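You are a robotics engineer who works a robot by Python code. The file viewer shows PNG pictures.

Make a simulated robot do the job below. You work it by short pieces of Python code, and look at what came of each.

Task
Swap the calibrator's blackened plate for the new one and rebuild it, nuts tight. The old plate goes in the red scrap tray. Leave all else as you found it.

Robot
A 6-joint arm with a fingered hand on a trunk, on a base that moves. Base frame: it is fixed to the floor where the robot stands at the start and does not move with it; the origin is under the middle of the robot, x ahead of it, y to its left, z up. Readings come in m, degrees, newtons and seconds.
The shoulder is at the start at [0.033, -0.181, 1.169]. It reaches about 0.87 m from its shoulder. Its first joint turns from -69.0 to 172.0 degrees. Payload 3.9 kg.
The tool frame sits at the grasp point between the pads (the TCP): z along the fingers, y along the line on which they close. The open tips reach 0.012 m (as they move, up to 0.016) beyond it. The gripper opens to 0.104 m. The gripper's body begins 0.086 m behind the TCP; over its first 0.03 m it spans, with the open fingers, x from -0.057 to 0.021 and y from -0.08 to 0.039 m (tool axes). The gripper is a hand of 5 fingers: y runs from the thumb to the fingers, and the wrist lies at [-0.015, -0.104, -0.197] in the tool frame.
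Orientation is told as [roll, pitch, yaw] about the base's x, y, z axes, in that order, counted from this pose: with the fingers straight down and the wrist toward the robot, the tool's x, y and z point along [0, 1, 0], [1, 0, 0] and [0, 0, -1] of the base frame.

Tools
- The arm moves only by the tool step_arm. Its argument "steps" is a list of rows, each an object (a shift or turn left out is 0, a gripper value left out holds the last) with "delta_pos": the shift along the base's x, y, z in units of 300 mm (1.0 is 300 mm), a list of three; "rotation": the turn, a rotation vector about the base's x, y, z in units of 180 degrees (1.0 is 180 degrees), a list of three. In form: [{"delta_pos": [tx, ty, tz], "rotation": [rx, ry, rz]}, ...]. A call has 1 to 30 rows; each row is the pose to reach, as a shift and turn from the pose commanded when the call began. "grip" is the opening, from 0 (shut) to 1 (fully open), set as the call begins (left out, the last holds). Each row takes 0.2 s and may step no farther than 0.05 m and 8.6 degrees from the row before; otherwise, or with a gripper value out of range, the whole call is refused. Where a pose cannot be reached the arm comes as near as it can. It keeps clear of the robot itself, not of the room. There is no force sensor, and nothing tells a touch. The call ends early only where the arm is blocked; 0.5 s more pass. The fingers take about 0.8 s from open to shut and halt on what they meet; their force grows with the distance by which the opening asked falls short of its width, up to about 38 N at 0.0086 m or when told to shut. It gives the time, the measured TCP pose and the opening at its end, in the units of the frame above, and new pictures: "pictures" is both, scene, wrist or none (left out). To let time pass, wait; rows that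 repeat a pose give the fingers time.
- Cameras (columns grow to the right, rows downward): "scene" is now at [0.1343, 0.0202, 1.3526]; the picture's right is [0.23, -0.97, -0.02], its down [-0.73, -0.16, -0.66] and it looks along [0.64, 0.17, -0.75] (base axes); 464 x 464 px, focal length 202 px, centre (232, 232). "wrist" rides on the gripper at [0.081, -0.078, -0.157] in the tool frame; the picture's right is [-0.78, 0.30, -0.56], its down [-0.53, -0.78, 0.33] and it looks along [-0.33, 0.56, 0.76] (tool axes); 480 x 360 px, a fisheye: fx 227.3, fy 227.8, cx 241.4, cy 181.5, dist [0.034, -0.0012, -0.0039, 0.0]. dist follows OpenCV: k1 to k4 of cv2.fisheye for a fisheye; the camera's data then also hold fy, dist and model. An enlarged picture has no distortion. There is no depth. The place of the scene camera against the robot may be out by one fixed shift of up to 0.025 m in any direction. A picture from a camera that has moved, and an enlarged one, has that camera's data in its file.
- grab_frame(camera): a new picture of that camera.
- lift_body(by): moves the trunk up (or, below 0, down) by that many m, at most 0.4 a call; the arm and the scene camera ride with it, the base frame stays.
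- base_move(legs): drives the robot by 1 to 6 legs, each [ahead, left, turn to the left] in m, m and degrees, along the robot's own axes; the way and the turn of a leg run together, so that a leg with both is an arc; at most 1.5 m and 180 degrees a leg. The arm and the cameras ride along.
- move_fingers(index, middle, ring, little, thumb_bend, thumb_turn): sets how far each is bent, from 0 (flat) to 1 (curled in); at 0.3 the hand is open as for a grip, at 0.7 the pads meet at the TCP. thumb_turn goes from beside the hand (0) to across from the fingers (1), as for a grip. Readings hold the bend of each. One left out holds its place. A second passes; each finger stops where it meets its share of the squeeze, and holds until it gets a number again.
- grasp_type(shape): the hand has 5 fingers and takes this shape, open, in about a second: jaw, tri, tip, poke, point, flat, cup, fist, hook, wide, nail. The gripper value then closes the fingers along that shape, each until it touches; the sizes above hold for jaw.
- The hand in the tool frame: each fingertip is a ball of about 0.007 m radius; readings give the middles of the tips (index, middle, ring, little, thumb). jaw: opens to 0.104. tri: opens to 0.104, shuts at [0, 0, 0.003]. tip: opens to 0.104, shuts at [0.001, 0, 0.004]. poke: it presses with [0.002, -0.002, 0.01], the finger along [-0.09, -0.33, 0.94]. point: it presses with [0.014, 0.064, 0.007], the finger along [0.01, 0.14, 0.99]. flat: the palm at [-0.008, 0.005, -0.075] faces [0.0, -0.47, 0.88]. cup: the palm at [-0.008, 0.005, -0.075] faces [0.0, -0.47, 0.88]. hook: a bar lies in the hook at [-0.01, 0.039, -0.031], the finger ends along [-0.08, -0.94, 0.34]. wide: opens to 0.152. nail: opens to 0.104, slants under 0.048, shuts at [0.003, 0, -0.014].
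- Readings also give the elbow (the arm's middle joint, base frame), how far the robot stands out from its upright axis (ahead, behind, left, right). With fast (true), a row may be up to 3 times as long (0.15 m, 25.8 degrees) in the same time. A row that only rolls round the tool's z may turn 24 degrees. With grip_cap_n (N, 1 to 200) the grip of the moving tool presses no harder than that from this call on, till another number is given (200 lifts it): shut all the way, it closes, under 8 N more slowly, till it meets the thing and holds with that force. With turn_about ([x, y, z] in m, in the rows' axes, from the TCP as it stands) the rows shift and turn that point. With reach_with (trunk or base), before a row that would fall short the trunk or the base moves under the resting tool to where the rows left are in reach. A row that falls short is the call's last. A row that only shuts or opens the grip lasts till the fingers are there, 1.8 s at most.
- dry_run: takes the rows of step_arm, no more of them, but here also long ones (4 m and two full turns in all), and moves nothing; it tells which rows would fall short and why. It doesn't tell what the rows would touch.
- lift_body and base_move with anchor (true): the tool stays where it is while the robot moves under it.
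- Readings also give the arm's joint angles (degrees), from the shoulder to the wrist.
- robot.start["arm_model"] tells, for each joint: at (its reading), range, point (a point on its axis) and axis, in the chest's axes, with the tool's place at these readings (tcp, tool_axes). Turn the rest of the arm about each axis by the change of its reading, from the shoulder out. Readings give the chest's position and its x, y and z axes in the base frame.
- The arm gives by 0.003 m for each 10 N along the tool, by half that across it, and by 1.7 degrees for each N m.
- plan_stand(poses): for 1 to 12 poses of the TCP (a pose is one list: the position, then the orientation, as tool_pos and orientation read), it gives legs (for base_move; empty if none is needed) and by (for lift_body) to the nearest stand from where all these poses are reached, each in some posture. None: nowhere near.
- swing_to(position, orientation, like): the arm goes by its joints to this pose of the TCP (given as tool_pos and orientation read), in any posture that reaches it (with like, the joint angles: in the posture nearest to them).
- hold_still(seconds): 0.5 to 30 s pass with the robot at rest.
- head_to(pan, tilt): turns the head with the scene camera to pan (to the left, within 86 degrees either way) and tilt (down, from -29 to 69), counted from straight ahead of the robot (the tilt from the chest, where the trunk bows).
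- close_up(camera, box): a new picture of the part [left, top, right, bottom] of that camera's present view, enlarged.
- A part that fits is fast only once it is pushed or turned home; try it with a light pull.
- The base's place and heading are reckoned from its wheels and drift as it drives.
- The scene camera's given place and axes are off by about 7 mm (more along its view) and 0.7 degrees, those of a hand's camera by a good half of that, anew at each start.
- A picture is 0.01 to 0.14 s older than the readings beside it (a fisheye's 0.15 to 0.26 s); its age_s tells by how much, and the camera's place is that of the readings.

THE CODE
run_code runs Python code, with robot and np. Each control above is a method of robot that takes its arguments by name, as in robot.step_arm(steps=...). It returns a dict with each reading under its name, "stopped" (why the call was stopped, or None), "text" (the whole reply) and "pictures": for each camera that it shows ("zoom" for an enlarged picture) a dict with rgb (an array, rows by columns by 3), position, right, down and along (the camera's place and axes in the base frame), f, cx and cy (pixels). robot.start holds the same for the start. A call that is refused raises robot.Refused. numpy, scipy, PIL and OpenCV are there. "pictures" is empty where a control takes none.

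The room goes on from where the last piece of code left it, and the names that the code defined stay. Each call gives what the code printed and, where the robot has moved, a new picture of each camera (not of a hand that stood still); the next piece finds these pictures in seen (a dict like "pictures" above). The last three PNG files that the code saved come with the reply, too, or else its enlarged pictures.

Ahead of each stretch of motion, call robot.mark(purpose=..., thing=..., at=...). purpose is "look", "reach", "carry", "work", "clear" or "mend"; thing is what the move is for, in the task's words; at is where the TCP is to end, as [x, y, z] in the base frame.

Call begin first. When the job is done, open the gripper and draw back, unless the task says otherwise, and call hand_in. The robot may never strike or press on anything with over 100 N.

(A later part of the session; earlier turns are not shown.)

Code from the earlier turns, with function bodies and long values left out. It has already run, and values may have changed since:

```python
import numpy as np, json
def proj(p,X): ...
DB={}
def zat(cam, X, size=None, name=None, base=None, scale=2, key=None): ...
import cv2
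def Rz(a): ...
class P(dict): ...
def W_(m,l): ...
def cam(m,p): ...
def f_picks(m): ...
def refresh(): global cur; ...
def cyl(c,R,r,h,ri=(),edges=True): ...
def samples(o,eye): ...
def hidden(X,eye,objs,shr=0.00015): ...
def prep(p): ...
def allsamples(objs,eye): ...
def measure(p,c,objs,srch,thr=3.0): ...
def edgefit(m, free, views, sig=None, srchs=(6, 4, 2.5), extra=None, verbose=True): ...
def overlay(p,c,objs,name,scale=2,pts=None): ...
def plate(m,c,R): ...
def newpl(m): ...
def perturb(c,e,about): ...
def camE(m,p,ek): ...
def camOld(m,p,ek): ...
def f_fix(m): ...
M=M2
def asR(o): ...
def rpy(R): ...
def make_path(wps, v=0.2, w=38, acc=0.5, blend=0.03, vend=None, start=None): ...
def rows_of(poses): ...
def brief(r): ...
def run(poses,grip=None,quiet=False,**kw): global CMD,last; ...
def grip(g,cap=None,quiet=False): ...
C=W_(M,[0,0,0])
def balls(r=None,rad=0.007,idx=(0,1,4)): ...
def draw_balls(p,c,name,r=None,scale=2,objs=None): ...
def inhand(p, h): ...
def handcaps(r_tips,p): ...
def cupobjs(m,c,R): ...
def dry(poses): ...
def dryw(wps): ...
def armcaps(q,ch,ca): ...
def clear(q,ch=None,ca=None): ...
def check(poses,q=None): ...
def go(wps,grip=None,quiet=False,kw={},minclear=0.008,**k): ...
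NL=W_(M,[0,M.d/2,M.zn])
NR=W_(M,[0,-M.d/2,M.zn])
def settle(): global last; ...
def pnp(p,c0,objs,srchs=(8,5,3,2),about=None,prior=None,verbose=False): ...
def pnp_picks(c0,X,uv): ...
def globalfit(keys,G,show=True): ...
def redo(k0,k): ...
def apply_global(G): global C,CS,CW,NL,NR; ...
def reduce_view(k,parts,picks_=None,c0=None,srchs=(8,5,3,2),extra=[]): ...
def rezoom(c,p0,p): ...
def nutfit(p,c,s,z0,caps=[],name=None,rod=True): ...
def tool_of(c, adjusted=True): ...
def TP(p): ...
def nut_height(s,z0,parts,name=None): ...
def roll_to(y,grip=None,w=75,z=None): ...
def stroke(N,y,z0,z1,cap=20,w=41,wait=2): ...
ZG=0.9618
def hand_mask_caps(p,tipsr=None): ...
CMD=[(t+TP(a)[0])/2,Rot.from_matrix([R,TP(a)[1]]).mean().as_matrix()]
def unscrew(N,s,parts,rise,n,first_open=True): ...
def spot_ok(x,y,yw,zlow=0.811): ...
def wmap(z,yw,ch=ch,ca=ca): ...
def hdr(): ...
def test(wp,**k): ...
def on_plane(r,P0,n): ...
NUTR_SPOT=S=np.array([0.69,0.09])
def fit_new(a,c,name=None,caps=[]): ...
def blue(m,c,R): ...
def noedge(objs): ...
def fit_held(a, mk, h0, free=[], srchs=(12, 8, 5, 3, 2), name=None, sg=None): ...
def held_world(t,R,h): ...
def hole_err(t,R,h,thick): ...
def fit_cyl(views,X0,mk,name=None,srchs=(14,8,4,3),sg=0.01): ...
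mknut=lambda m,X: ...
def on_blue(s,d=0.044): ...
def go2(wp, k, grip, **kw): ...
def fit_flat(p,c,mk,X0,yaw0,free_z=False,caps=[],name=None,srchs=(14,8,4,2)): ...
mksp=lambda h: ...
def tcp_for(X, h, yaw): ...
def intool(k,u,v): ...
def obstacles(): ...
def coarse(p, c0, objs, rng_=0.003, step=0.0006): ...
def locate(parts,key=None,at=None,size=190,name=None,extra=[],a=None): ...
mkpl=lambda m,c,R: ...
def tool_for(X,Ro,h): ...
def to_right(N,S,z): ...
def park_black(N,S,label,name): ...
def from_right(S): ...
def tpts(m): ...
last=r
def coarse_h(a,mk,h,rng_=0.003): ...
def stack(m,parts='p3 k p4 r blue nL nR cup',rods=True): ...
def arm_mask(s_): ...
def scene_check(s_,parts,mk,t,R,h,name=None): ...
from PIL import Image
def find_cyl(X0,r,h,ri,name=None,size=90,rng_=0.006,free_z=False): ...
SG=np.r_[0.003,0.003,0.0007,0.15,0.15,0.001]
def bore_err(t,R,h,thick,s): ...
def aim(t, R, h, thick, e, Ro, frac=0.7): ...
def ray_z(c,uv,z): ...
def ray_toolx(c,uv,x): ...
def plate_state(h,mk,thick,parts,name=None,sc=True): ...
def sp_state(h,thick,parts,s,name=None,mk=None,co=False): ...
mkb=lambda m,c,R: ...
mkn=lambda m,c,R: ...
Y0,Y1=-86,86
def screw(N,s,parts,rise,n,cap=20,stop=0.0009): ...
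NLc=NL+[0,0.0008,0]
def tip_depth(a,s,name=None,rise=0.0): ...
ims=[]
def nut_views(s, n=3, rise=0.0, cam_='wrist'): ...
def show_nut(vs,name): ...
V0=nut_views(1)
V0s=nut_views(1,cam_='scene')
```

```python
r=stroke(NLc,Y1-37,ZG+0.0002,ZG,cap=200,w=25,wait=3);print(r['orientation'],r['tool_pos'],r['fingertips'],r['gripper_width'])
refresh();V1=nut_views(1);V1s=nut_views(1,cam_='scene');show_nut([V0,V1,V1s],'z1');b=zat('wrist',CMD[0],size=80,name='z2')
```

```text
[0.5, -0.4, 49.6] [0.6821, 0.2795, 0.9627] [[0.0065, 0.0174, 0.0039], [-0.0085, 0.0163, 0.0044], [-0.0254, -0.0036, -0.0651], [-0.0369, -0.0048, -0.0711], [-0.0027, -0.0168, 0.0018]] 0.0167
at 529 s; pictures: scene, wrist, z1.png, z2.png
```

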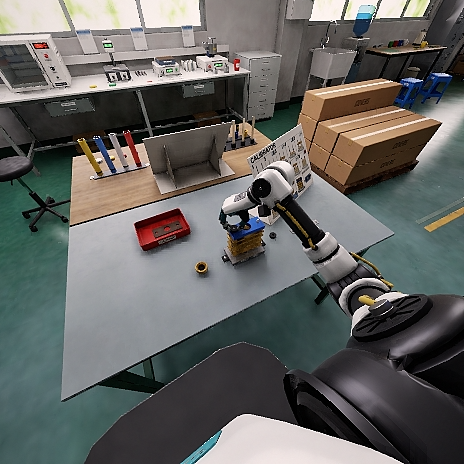

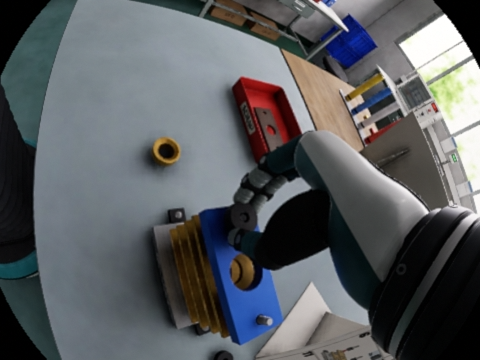

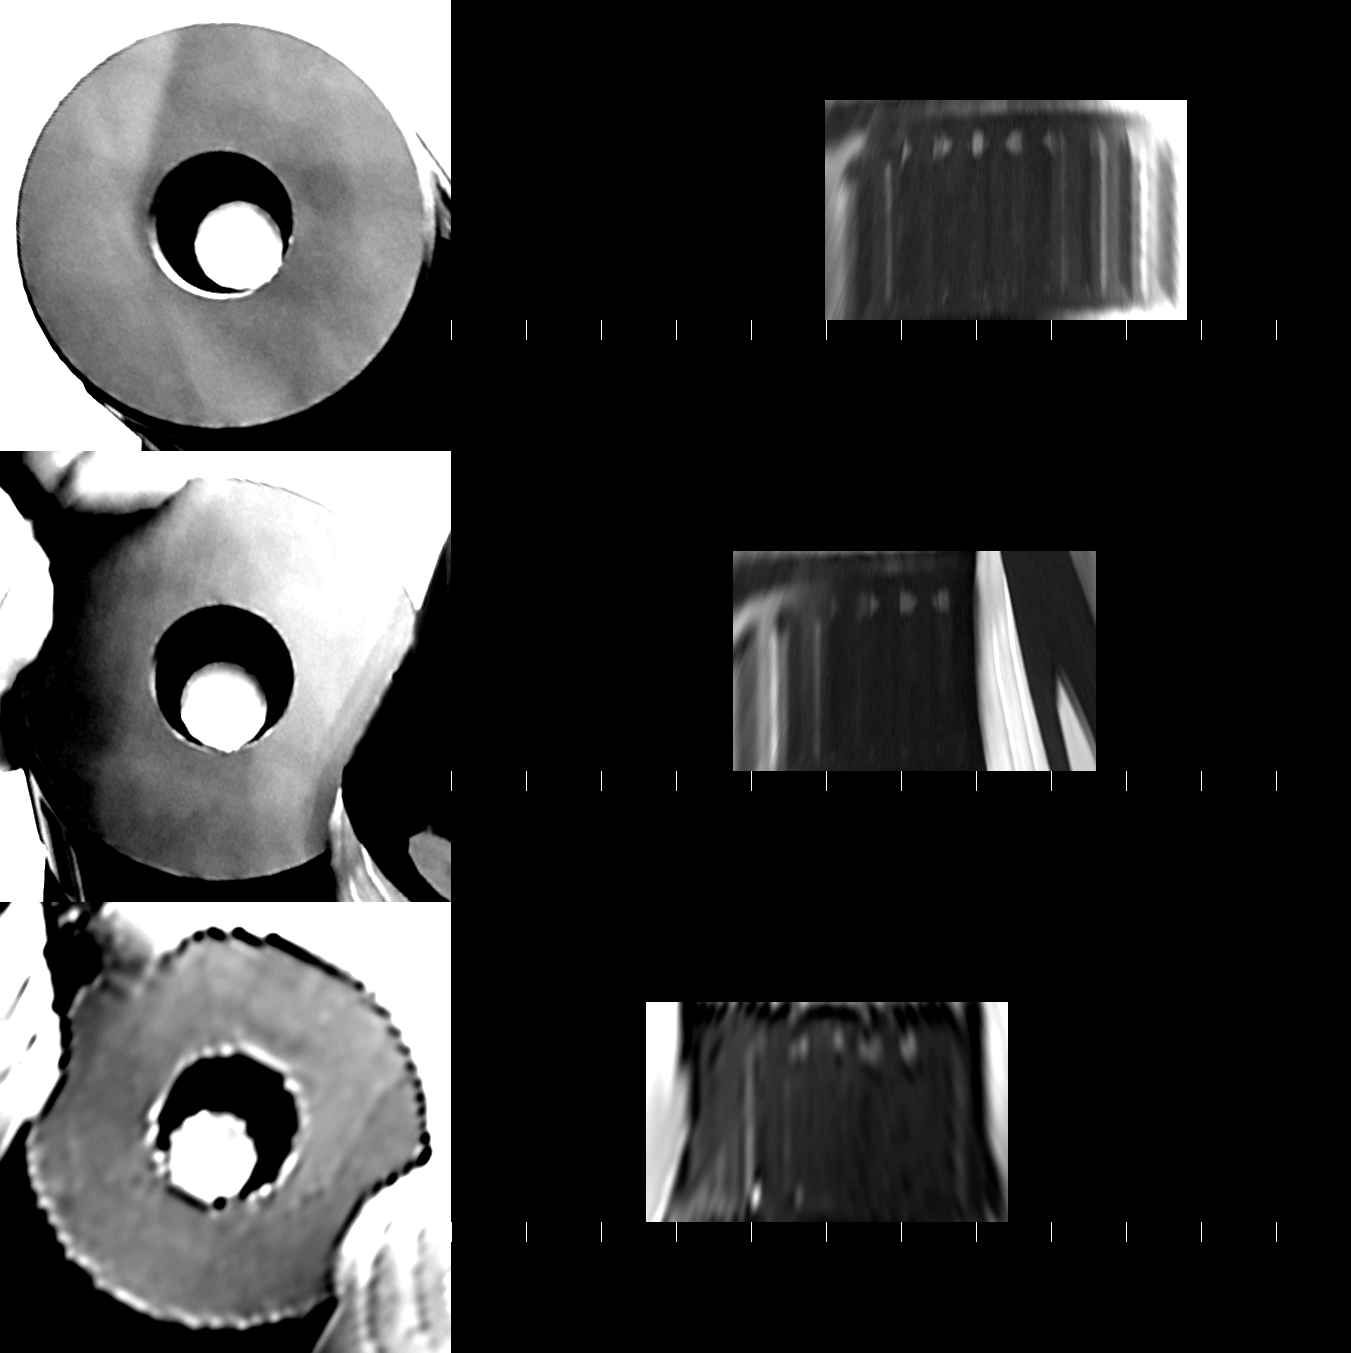

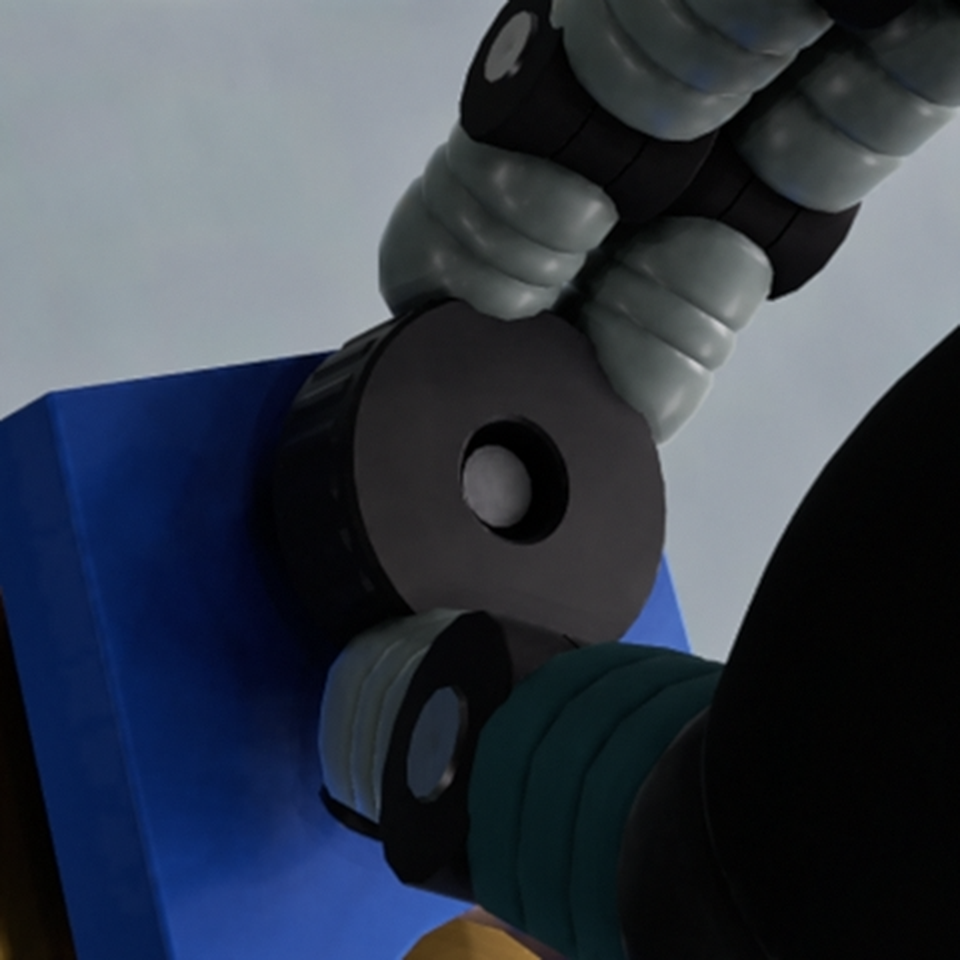

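```python
r=run(make_path([(CMD[0],Y1-37-22.5)],w=25),quiet=True);print(r['orientation'],r['tool_pos'],r['fingertips'],r['gripper_width'])
refresh();V2=nut_views(1);V2s=nut_views(1,cam_='scene');show_nut([V1,V2,V2s],'z1');b=zat('wrist',CMD[0],size=80,name='z2')
```

```text
[0.1, -0.2, 27.0] [0.6822, 0.2788, 0.963] [[0.0007, 0.0173, 0.003], [-0.0099, 0.0152, 0.0026], [-0.0254, -0.0036, -0.0651], [-0.0369, -0.0048, -0.0711], [-0.0014, -0.0163, 0.002]] 0.0172
at 531 s; pictures: scene, wrist, z1.png, z2.png
```

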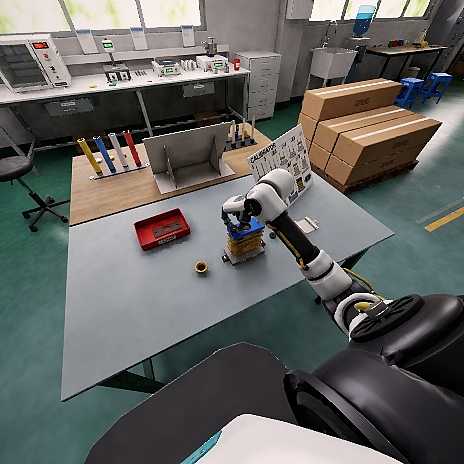

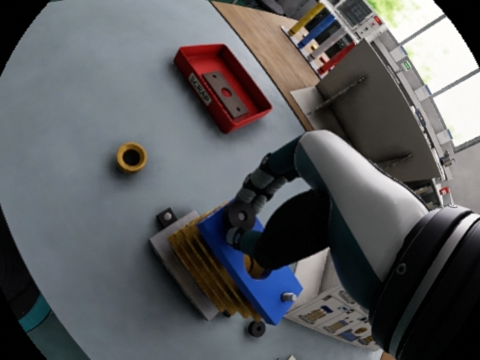

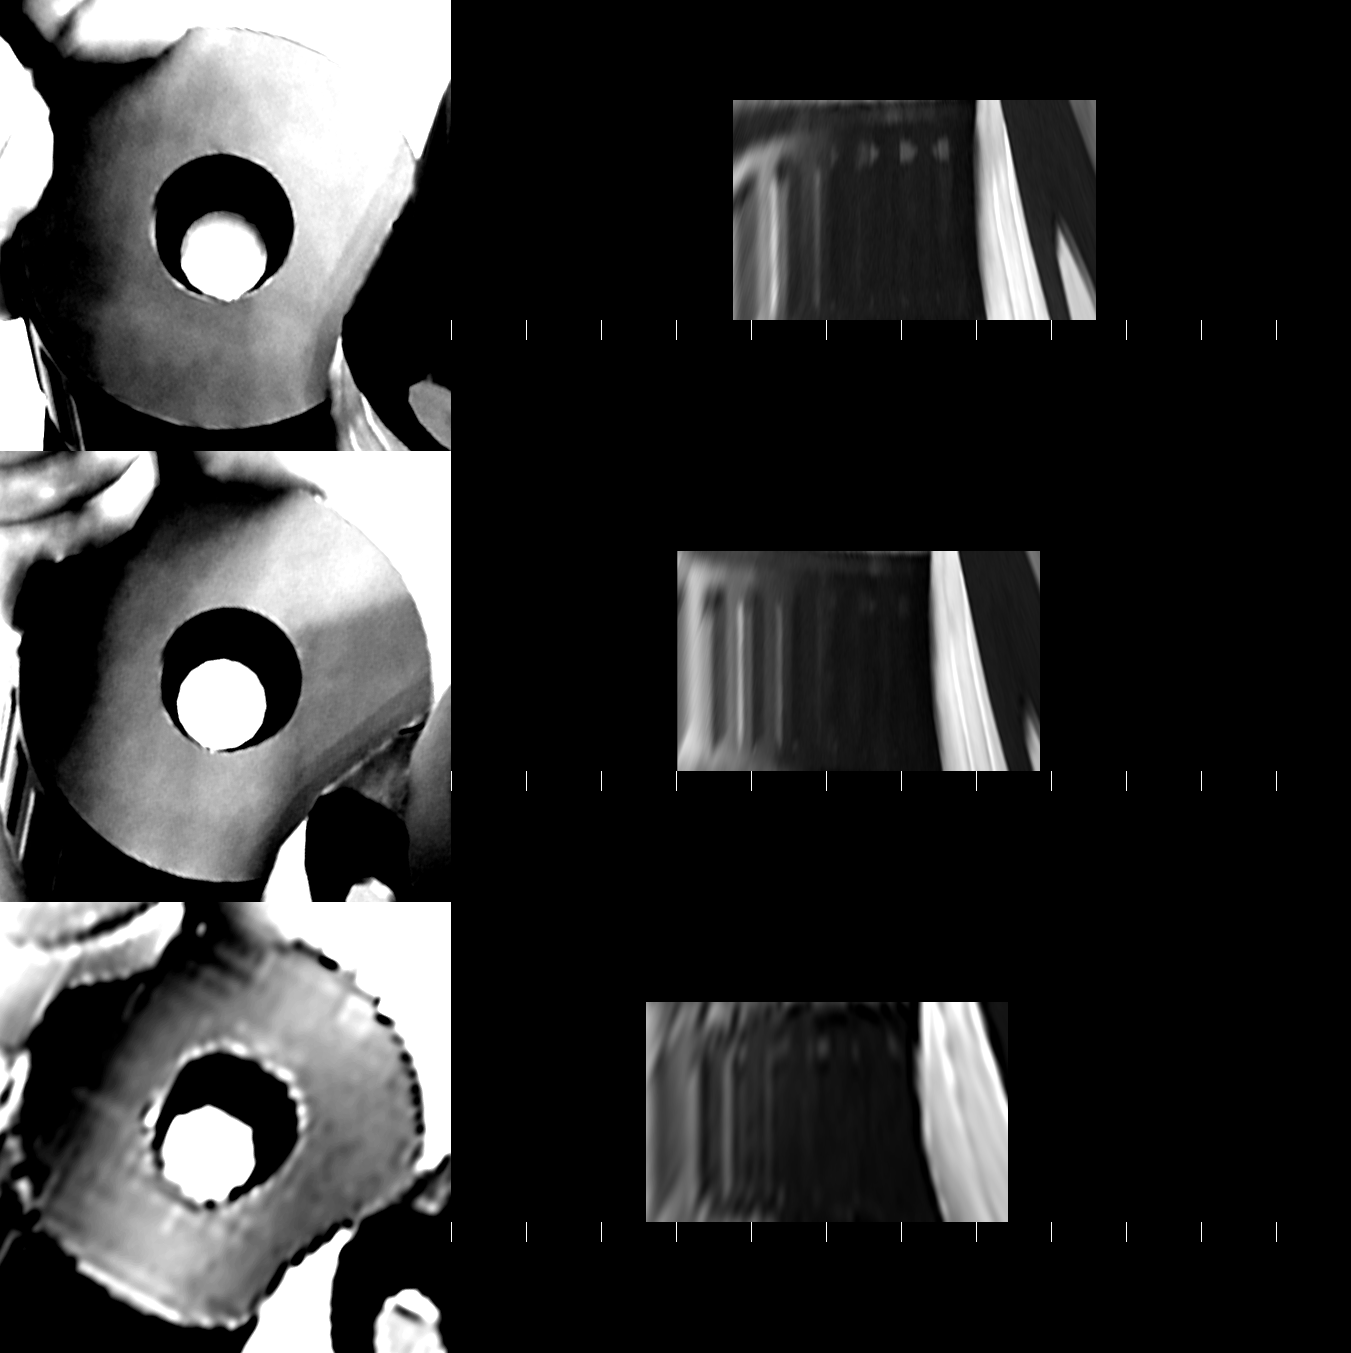

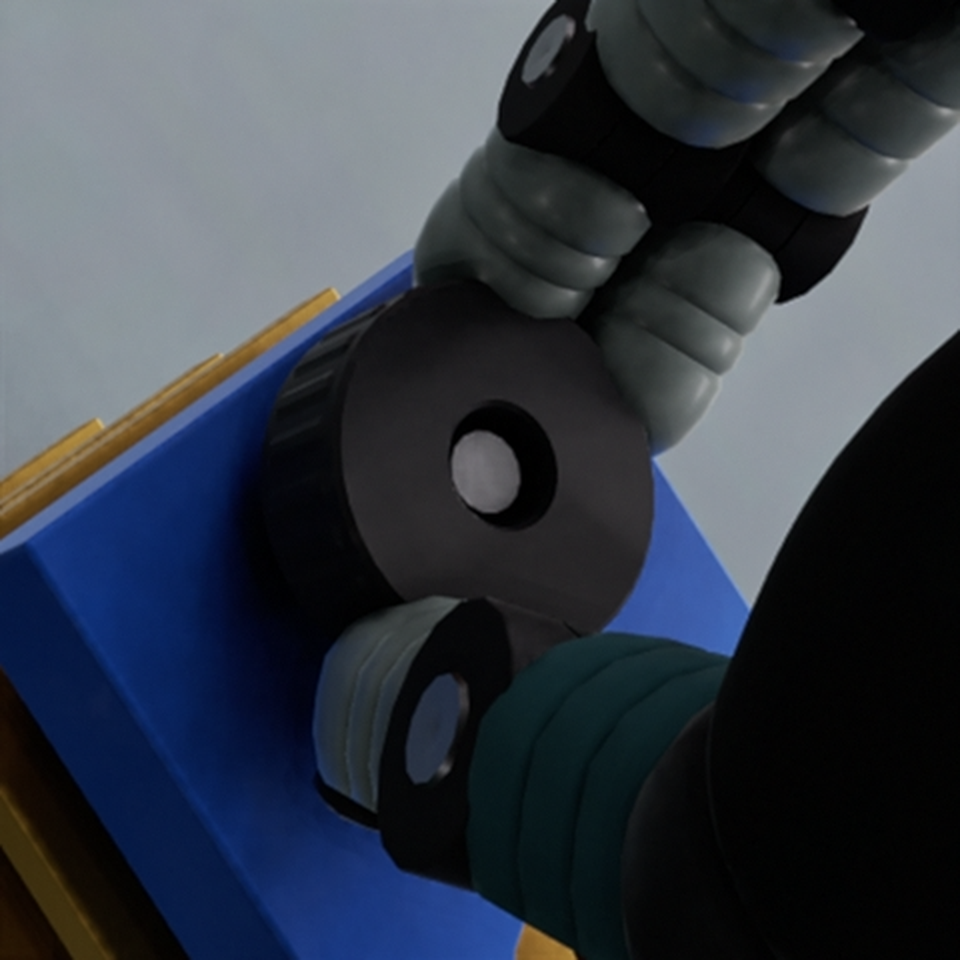

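```python
S=NUTR_SPOT;S=np.array([0.6885,0.0900])
wp=[([CMD[0][0],CMD[0][1],0.992],26,0.10),([0.69,0.19,0.992],26),([0.70,0.115,0.985],26),([S[0],S[1],0.88],22,0.15),([S[0],S[1],0.842],22,0.06)]
ps=make_path(wp,blend=[0.012,0.03,0.02,0.015],v=0.17);print(check(ps),dry(ps));assert 'every' in dry(ps)
for p,R in ps: print(p,rpy(R).round(0))
robot.mark(purpose='clear',thing='left nut',at=[CMD[0][0],CMD[0][1],0.992])
grip(0.42,cap=20)
refresh();V3=nut_views(1);V3s=nut_views(1,cam_='scene');show_nut([V0,V3,V3s],'z1')
```

```text
{'margin': 23.1, 'maxstep': 8.4, 'n': 14, 'q': [6.0, 48.0, 0.0, 83.0, 65.0, -57.0, -29.0], 'stack': (0.051, 'palm'), 'table': (0.085, 'palm'), 'card': (0.033, 'palm'), 'rodL': (0.057, 'palm'), 'rodR': (0.065, 'palm')} every row is in reach
[0.6825 0.28   0.9736] [ 0.  0. 26.]
[0.6831 0.2736 0.9911] [ 0.  0. 26.]
[0.6856 0.2426 0.992 ] [ 0.  0. 26.]
[0.6885 0.2089 0.9919] [ 0.  0. 26.]
[0.6921 0.1753 0.9905] [ 0.  0. 26.]
[0.6964 0.1419 0.9875] [ 0.  0. 26.]
[0.6987 0.114  0.9748] [ 0.  0. 26.]
[0.6958 0.1058 0.9464] [ 0.  0. 25.]
[0.6926 0.0989 0.9175] [ 0.  0. 23.]
[0.6896 0.0924 0.8897] [ 0.  0. 22.]
[0.6887 0.0904 0.8748] [ 0.  0. 22.]
[0.6885 0.09   0.8628] [ 0.  0. 22.]
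[0.6885 0.09   0.8509] [ 0.  0. 22.]
[0.6885 0.09   0.842 ] [ 0.  0. 22.]
t 533.2 pos [0.6822, 0.2788, 0.9625] rpy [0.2, -0.1, 26.6] w 0.0442 q [8.8, 33.0, 0.0, 119.5, 42.5, -85.2, -4.2] stopped None
   tips [[0.0092, 0.0293, 0.0045], [-0.0091, 0.0289, 0.0046], [-0.0247, -0.0069, -0.0555], [-0.0371, -0.0087, -0.0627], [-0.0005, -0.0295, 0.0035]] bend [0.53, 0.53, 0.95, 0.96, 0.53, 1.0]
at 533 s; pictures: scene, wrist, z1.png
```

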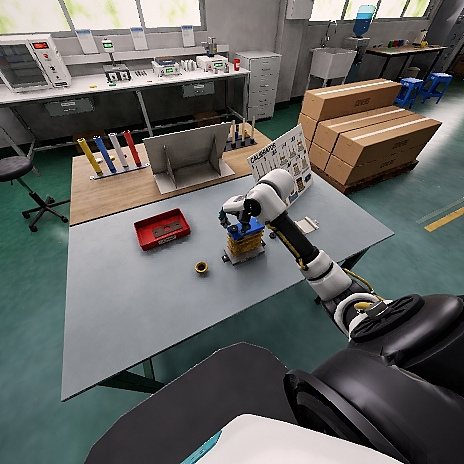

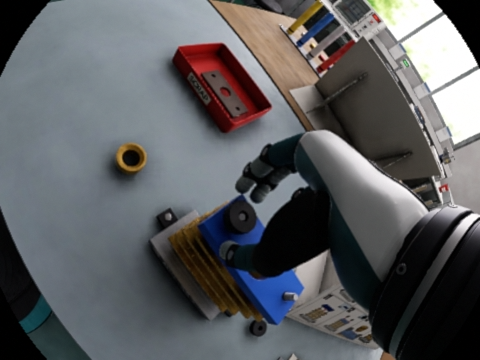

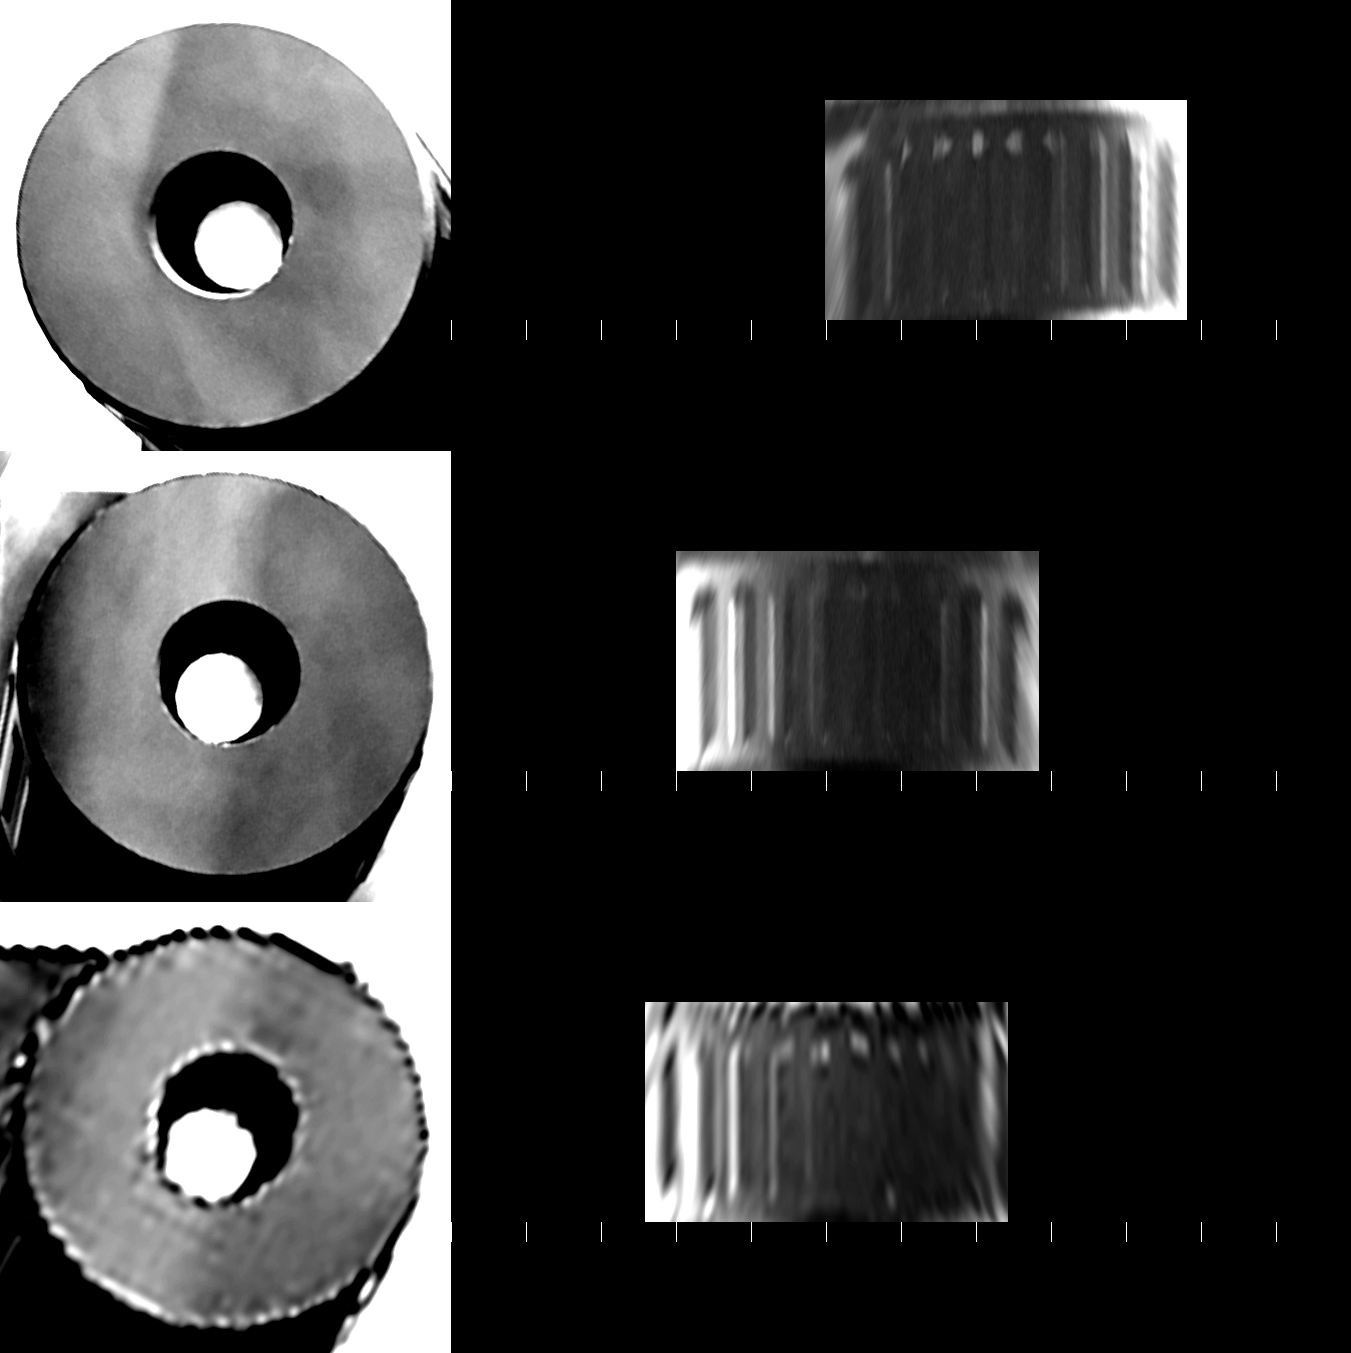

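```python
def nh(a,s,mask=[]):
    objs=stack(M,'')[:3]+noedge(stack(M,'p3 k p4 r blue')[3:])+mask
    c2,_=pnp(a,coarse(a,cam(M,a),stack(M,'p3 k p4 r blue')+mask),objs,srchs=(5,3,2),prior=np.r_[[0.002]*3,[0.002]*3])
    m=P(M);m.update(nzz=M.zn,nxy=np.zeros(2))
    f=lambda m:(c2,[cyl(W_(m,[m.nxy[0],s*m.d/2+m.nxy[1],m.nzz]),Rz(0),m.rn,m.hn,(m.rni,))]+mask)
    m=edgefit(m,['nzz','nxy'],[(a,f)],{'nxy':(0,0.0001)},srchs=(5,3,2),verbose=False)
    return round((m.nzz-M.zn)*1000,2)
for k in('s2','s3','s4','s5','s9'):
    print(k,nh(DB[k],1),nh(DB[k],-1))
a=zat('scene',C+[0,0,0.1]);print('now',nh(a,1))
def depth(a,s):
    im,tv=tip_depth(a,s);g=cv2.GaussianBlur(im.astype(np.float32).mean(2),(0,0),1.5)
    def ring(c0,r0,r1,sign,angs):
        P_=[]
        for t_ in np.radians(angs):
            rr=np.arange(r0,r1,0.25);v=cv2.remap(g,(c0[0]+rr*np.cos(t_)).astype(np.float32)[None],(c0[1]+rr*np.sin(t_)).astype(np.float32)[None],cv2.INTER_LINEAR)[0]
            i=np.argmax(sign*np.gradient(v));P_.append([c0[0]+rr[i]*np.cos(t_),c0[1]+rr[i]*np.sin(t_)])
        P_=np.array(P_);A=np.c_[2*P_,np.ones(len(P_))];x=np.linalg.lstsq(A,(P_**2).sum(1),rcond=None)[0];return x[:2],np.sqrt(x[2]+x[:2]@x[:2])
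    ct,rt=ring((130,160),45,75,-1,np.arange(-130,131,5))
    cb,rb=ring((160,160),72,100,1,np.arange(-125,126,5))
    print('tip',ct.round(1),round(rt,1),'bore',cb.round(1),round(rb,1),'depth mm %.2f'%((cb[0]-ct[0])/20/tv));return im
ims=[depth(DB[k],s) for k,s in(('w3',1),('w4',1),('w9',1),('w10',1),('w13',-1),('nl_tight1',1))]
ims+=[depth(zat('wrist',NL,size=sz),1) for sz in(60,180)]
Image.fromarray(np.vstack([np.hstack(ims[:4]),np.hstack(ims[4:8])])).save('z1.png')
```

```text
s2 0.15 0.15
s3 0.35 0.0
s4 0.37 0.0
s5 0.29 -1.84
s9 0.46 0.33
now 0.61
tip [134.7 156.5] 59.8 bore [164.2 160. ] 88.8 depth mm 2.68
tip [132.4 155.6] 59.7 bore [163.6 159.3] 90.5 depth mm 2.70
tip [133.8 158.4] 60.5 bore [159.5 160.8] 89.1 depth mm 1.91
tip [128.3 161. ] 59.7 bore [157.1 163.2] 88.9 depth mm 1.92
tip [132.3 155.6] 60.2 bore [161.  160.1] 89.2 depth mm 1.94
tip [128.7 164.1] 59.2 bore [164.1 158.9] 92.3 depth mm 2.36
tip [132.3 158.8] 58.9 bore [168.7 158.7] 92.9 depth mm 2.43
tip [126.7 159.6] 59.7 bore [163.1 159.8] 91.8 depth mm 2.42
at 533 s; pictures: z1.png
```

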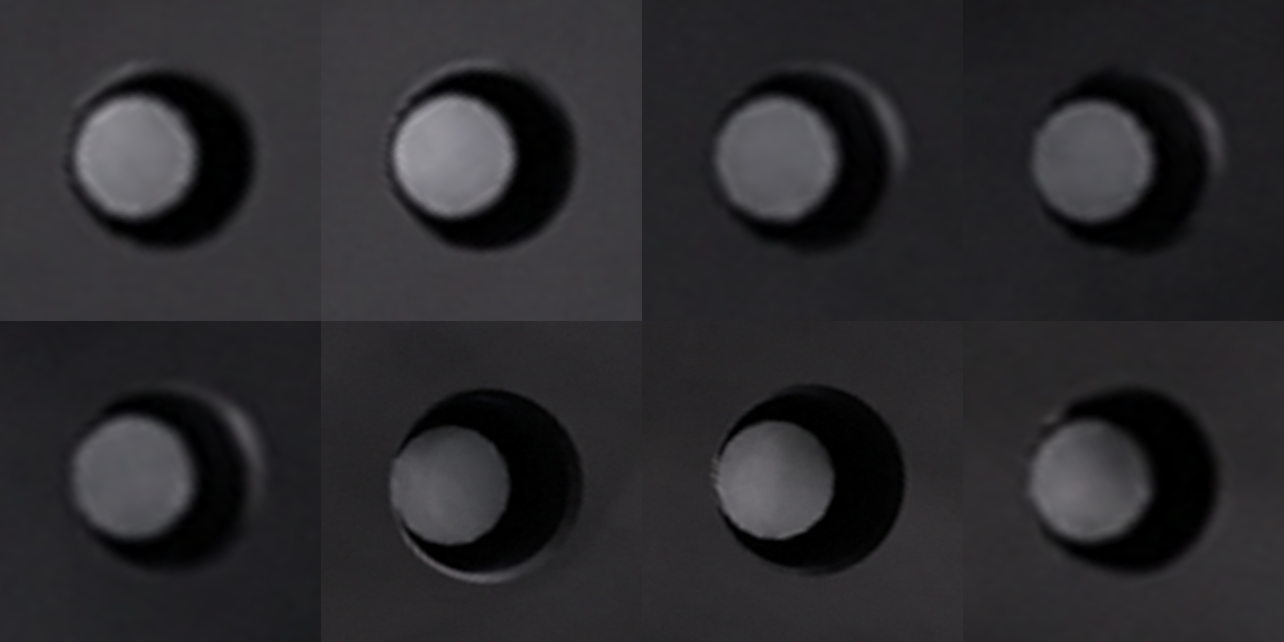

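```python
run(ps[:2],quiet=True) if False else None
robot.mark(purpose='reach',thing='right nut',at=[S[0],S[1],0.8135])
run(ps);settle();refresh()
X,Xc=find_cyl(np.r_[S,0.816],M.rn,M.hn,M.rni,'z1')
for yy in (88,84):
    print(yy,test([([Xc[0],Xc[1],0.8138],22,0.05),([Xc[0],Xc[1],0.88],22),([0.695,0.115,0.985],40),([NR[0]+0.004,NR[1]-0.014,0.992],yy-3),([NR[0],NR[1],0.9825],yy),([NR[0],NR[1],0.966],yy)]))
```

```text
t 536.4 pos [0.6896, 0.0896, 0.8409] rpy [0.2, -0.2, 22.4] w 0.0442 q [5.5, 48.4, 0.0, 83.7, 65.0, -57.2, -28.9] stopped None
edges [75] median px 0.58
found [0.6873 0.0909 0.816 ] from the TCP reading [-0.0012  0.0014 -0.0249] -> cmd [0.6873 0.0914 0.8171]
88 ('every row is in reach', {'margin': 5.5, 'maxstep': 7.0, 'n': 15, 'q': [29.0, 43.0, 0.0, 84.0, 80.0, -109.0, -74.0], 'stack': (0.049, 'palm'), 'table': (0.067, 'palm'), 'card': (0.027, 'palm'), 'rodL': (0.078, 'palm'), 'rodR': (0.049, 'palm')})
84 ('every row is in reach', {'margin': 9.0, 'maxstep': 6.7, 'n': 15, 'q': [27.0, 44.0, 0.0, 86.0, 81.0, -105.0, -70.0], 'stack': (0.049, 'palm'), 'table': (0.067, 'palm'), 'card': (0.027, 'palm'), 'rodL': (0.079, 'palm'), 'rodR': (0.049, 'palm')})
at 537 s; pictures: scene, wrist, z1.png
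```

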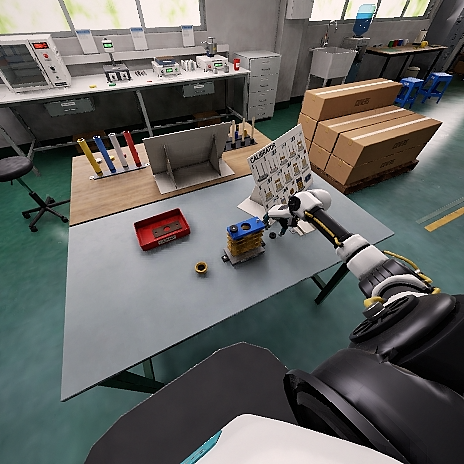

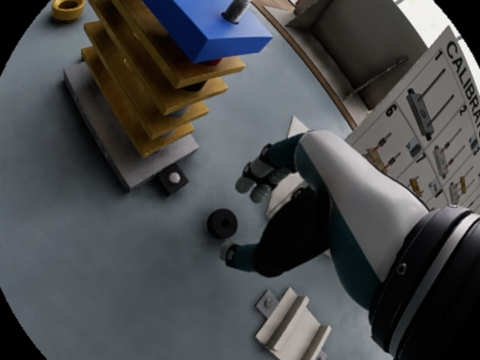

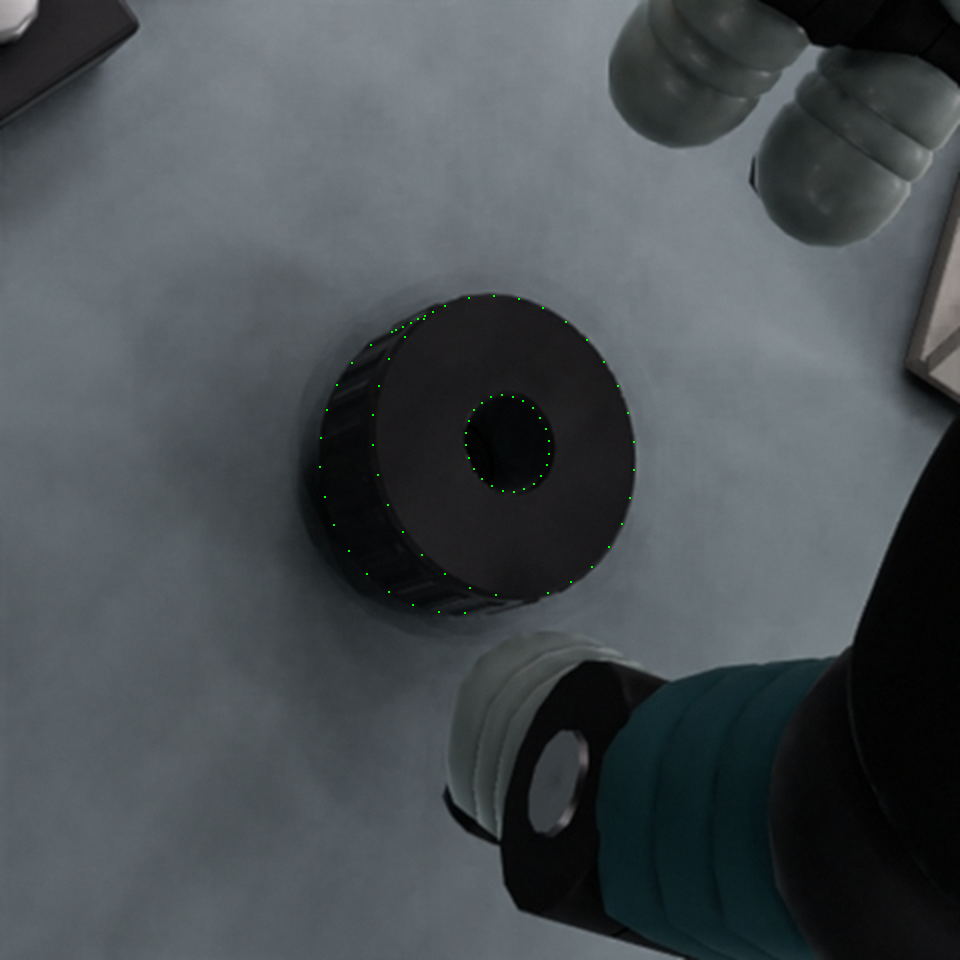

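```python
g=np.array([0.6877,0.0911,0.8138])
go([(g,22,0.05)])
grip(0,cap=12)
refresh();b=zat('wrist',CMD[0],size=90)
h0=coarse_h(b,mkn,[0,-0.001,-0.0025,0,0,0]);m=fit_held(b,mkn,h0,srchs=(8,5,3,2),name='z3',sg=SG);h=m.h.copy()
assert np.abs(h[:2]).max()<0.005 and last['gripper_width']>0.012
robot.mark(purpose='carry',thing='right nut',at=[NR[0],NR[1],0.967])
tgt=tcp_for([NR[0],NR[1],0.9619+0.007+0.016],h[:3]*[1,0.5,1],86)+[-0.0005,0.001,0];print(tgt)
wp=[([g[0],g[1],0.88],22,0.12),([0.695,0.115,0.988],42,0.17),([tgt[0]+0.004,tgt[1]-0.014,0.992],83,0.14),(tgt,86,0.06)]
print(test(wp,blend=[0.02,0.02,0.007]))
go(wp,blend=[0.02,0.02,0.007]);settle();refresh()
PB='p3 k p4 r blue nL'
h,e,Ro,t,R=sp_state(h,0.016,PB,-1,'z1',mk=mkn,co=True)
```

```text
t 538.2 pos [0.6878, 0.0909, 0.8137] rpy [0.2, -0.2, 22.4] w 0.0442 q [6.6, 45.1, 0.0, 79.3, 63.9, -55.9, -33.0] stopped None
t 540.0 pos [0.6876, 0.0908, 0.8136] rpy [0.2, -0.2, 22.4] w 0.0209 q [6.6, 45.1, 0.0, 79.3, 63.9, -55.9, -33.0] stopped None
   tips [[0.0093, 0.0181, 0.0044], [-0.0077, 0.0163, 0.0035], [-0.0255, -0.0068, -0.0609], [-0.0367, -0.0089, -0.0662], [-0.0003, -0.0181, 0.0031]] bend [0.62, 0.63, 0.99, 0.99, 0.62, 1.0]
edges [70] median px 0.24
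in hand mm [ 1.1   1.13 -5.17] deg [ 0.99 -0.39 -0.  ] {}
[0.6785 0.1873 0.9797]
('every row is in reach', {'margin': 7.0, 'maxstep': 6.9, 'n': 15, 'q': [29.0, 44.0, 0.0, 86.0, 82.0, -108.0, -71.0], 'stack': (0.05, 'palm'), 'table': (0.067, 'palm'), 'card': (0.027, 'palm'), 'rodL': (0.089, 'palm'), 'rodR': (0.063, 'palm')})
t 543.5 pos [0.6793, 0.1874, 0.9792] rpy [0.1, 0.0, 86.3] w 0.0191 q [29.2, 44.4, 0.0, 87.2, 82.4, -108.3, -70.0] stopped None
edges [68] median px 0.33
in hand mm [ 0.99  0.34 -5.  ] deg [-0.68  0.73 -0.  ] {}
pnp n 547 med 0.35 shift mm [0.14 0.05 0.22] deg [ 0.2   0.16 -0.11]
tool by stack [0.6782 0.1862 0.979 ] [ 0.27 -0.15 86.25] | by camera reading [0.6789 0.1867 0.9794] [ 0.11  0.03 86.37] | cmd [0.6785 0.1873 0.9797] [ 0.  0. 86.]
bore mouth against rod tip (base axes) mm [-0.98 -0.07  6.09] axis lean deg (x,y) [ 0.95 -0.89]
pnp n 632 med 0.28 shift mm [ 0.29 -0.09 -0.17] deg [0.12 0.28 0.  ]
edges [69] median px 0.26
scene says the held thing is shifted by mm [-0.23  0.74  0.  ]
at 544 s; pictures: scene, wrist, z3.png, z1.png, z2.png
```

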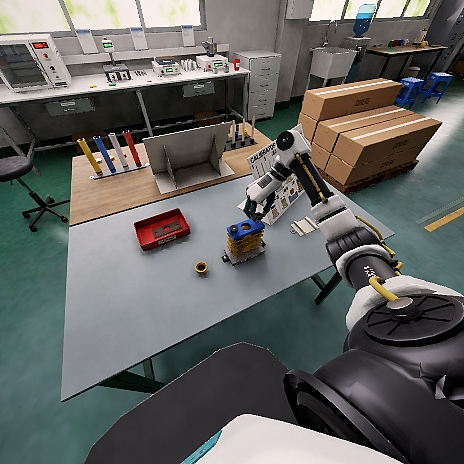

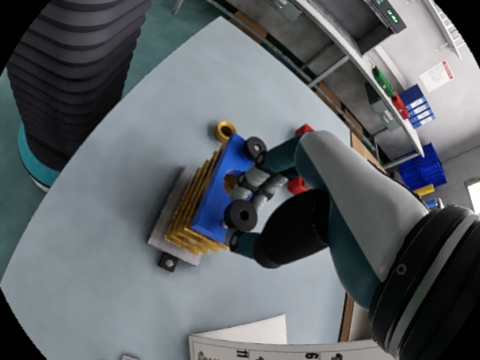

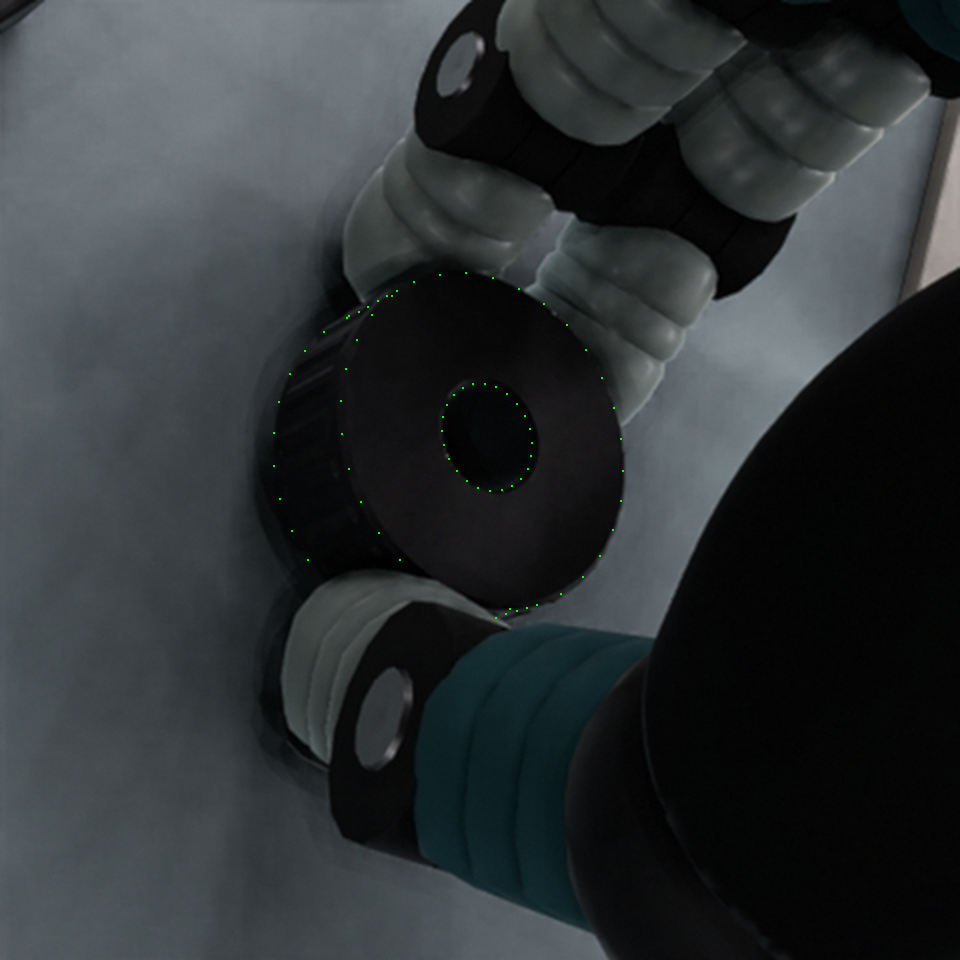

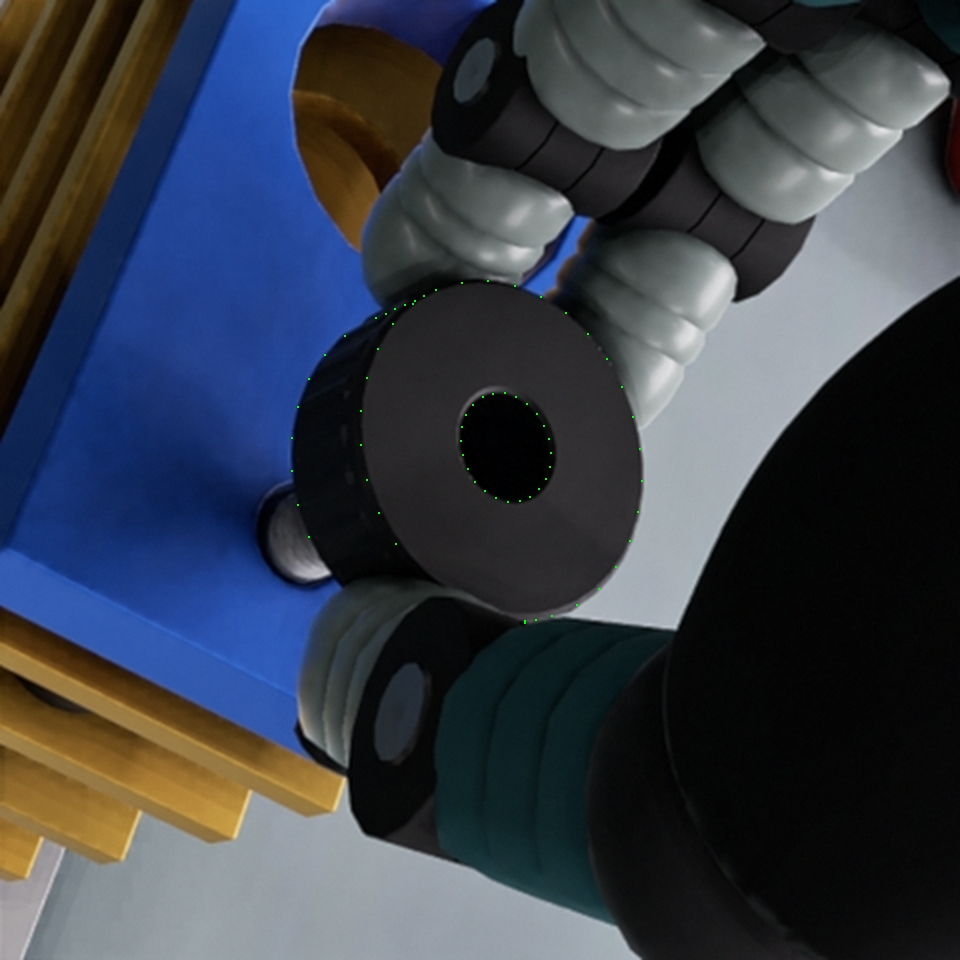

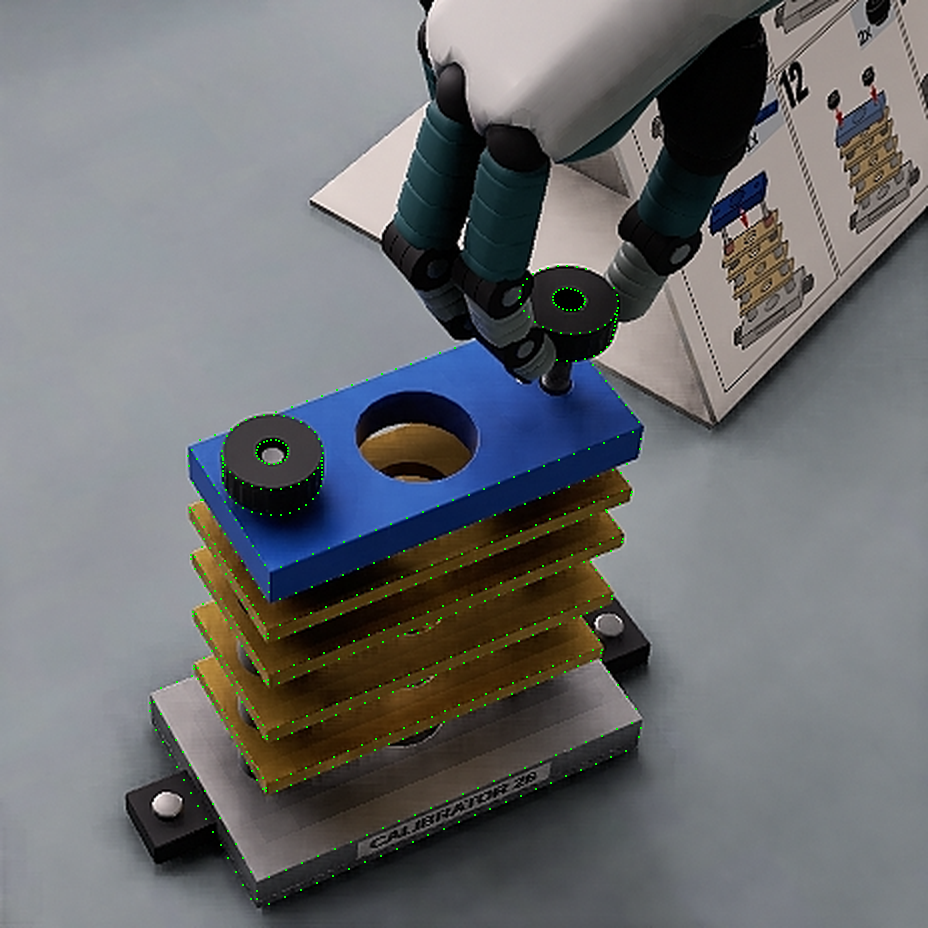

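```python
p1,R1=aim(t,R,h,0.016,np.array([-0.0005,0.0001,e[2]]),Ro,0.5);print(p1,rpy(R1))
zc=p1[2]-e[2]
go([([p1[0],p1[1],zc+0.003],R1,0.012),([p1[0],p1[1],zc-0.0045],R1,0.016)],blend=0.0005);settle();refresh()
h2,e2,Ro2,t,R=sp_state(h,0.016,PB,-1,mk=mkn)
r1=nut_height(-1,0.0136+e2[2],PB);print('rise by scene',r1)
if e2[2]<-0.0035 and r1<0.0105:
    p=CMD[0]+[0,0,-(r1-0.0057)-0.0015]
    go([(p,None,0.014)]);settle();refresh()
    h3,e3,Ro3,t,R=sp_state(h2,0.016,PB,-1,'z1',mk=mkn)
    rise=nut_height(-1,0.0136+e3[2],PB);print('rise by scene',rise)
```

```text
[0.6789 0.1873 0.9797] [-0.506   0.4127 85.9982]
t 545.7 pos [0.6798, 0.1862, 0.9687] rpy [-0.3, 0.1, 86.3] w 0.0202 q [28.4, 43.8, 0.0, 86.6, 81.3, -107.3, -71.3] stopped None
edges [68] median px 0.36
in hand mm [ 1.05  0.12 -5.32] deg [-0.55  1.18 -0.  ] {}
pnp n 541 med 0.32 shift mm [ 0.4   0.51 -1.07] deg [ 0.04  0.25 -0.08]
tool by stack [0.6789 0.1855 0.9689] [-0.09  0.03 86.24] | by camera reading [0.6786 0.1855 0.9703] [-0.34  0.05 86.31] | cmd [0.6789 0.1873 0.9691] [-0.51  0.41 86.  ]
bore mouth against rod tip (base axes) mm [-0.43 -1.03 -3.72] axis lean deg (x,y) [ 1.06 -0.59]
pnp n 627 med 0.27 shift mm [ 0.4  -0.14 -0.34] deg [0.13 0.3  0.01]
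edges [69] median px 0.30
scene says the held thing is shifted by mm [-0.22  0.71  0.  ]
rise by scene 0.009511561176228922
t 546.9 pos [0.6803, 0.1868, 0.9649] rpy [-0.3, 0.1, 86.3] w 0.0201 q [28.2, 43.5, 0.0, 86.1, 80.7, -107.1, -71.9] stopped None
edges [68] median px 0.37
in hand mm [ 0.84 -0.01 -5.83] deg [-0.31  2.19 -0.  ] {}
pnp n 537 med 0.30 shift mm [ 0.22  0.52 -0.58] deg [ 0.1   0.19 -0.07]
tool by stack [0.6792 0.186  0.9644] [-0.11  0.01 86.21] | by camera reading [0.6784 0.1859 0.9651] [-0.31  0.1  86.27] | cmd [0.6789 0.1873 0.9638] [-0.51  0.41 86.  ]
bore mouth against rod tip (base axes) mm [-0.19 -0.71 -7.67] axis lean deg (x,y) [ 2.05 -0.44]
pnp n 622 med 0.26 shift mm [ 0.57  0.13 -0.3 ] deg [0.13 0.29 0.01]
edges [70] median px 0.34
scene says the held thing is shifted by mm [-0.38  1.17  0.  ]
rise by scene 0.0057677684907581905
at 547 s; pictures: scene, wrist, z1.png, z2.png
```

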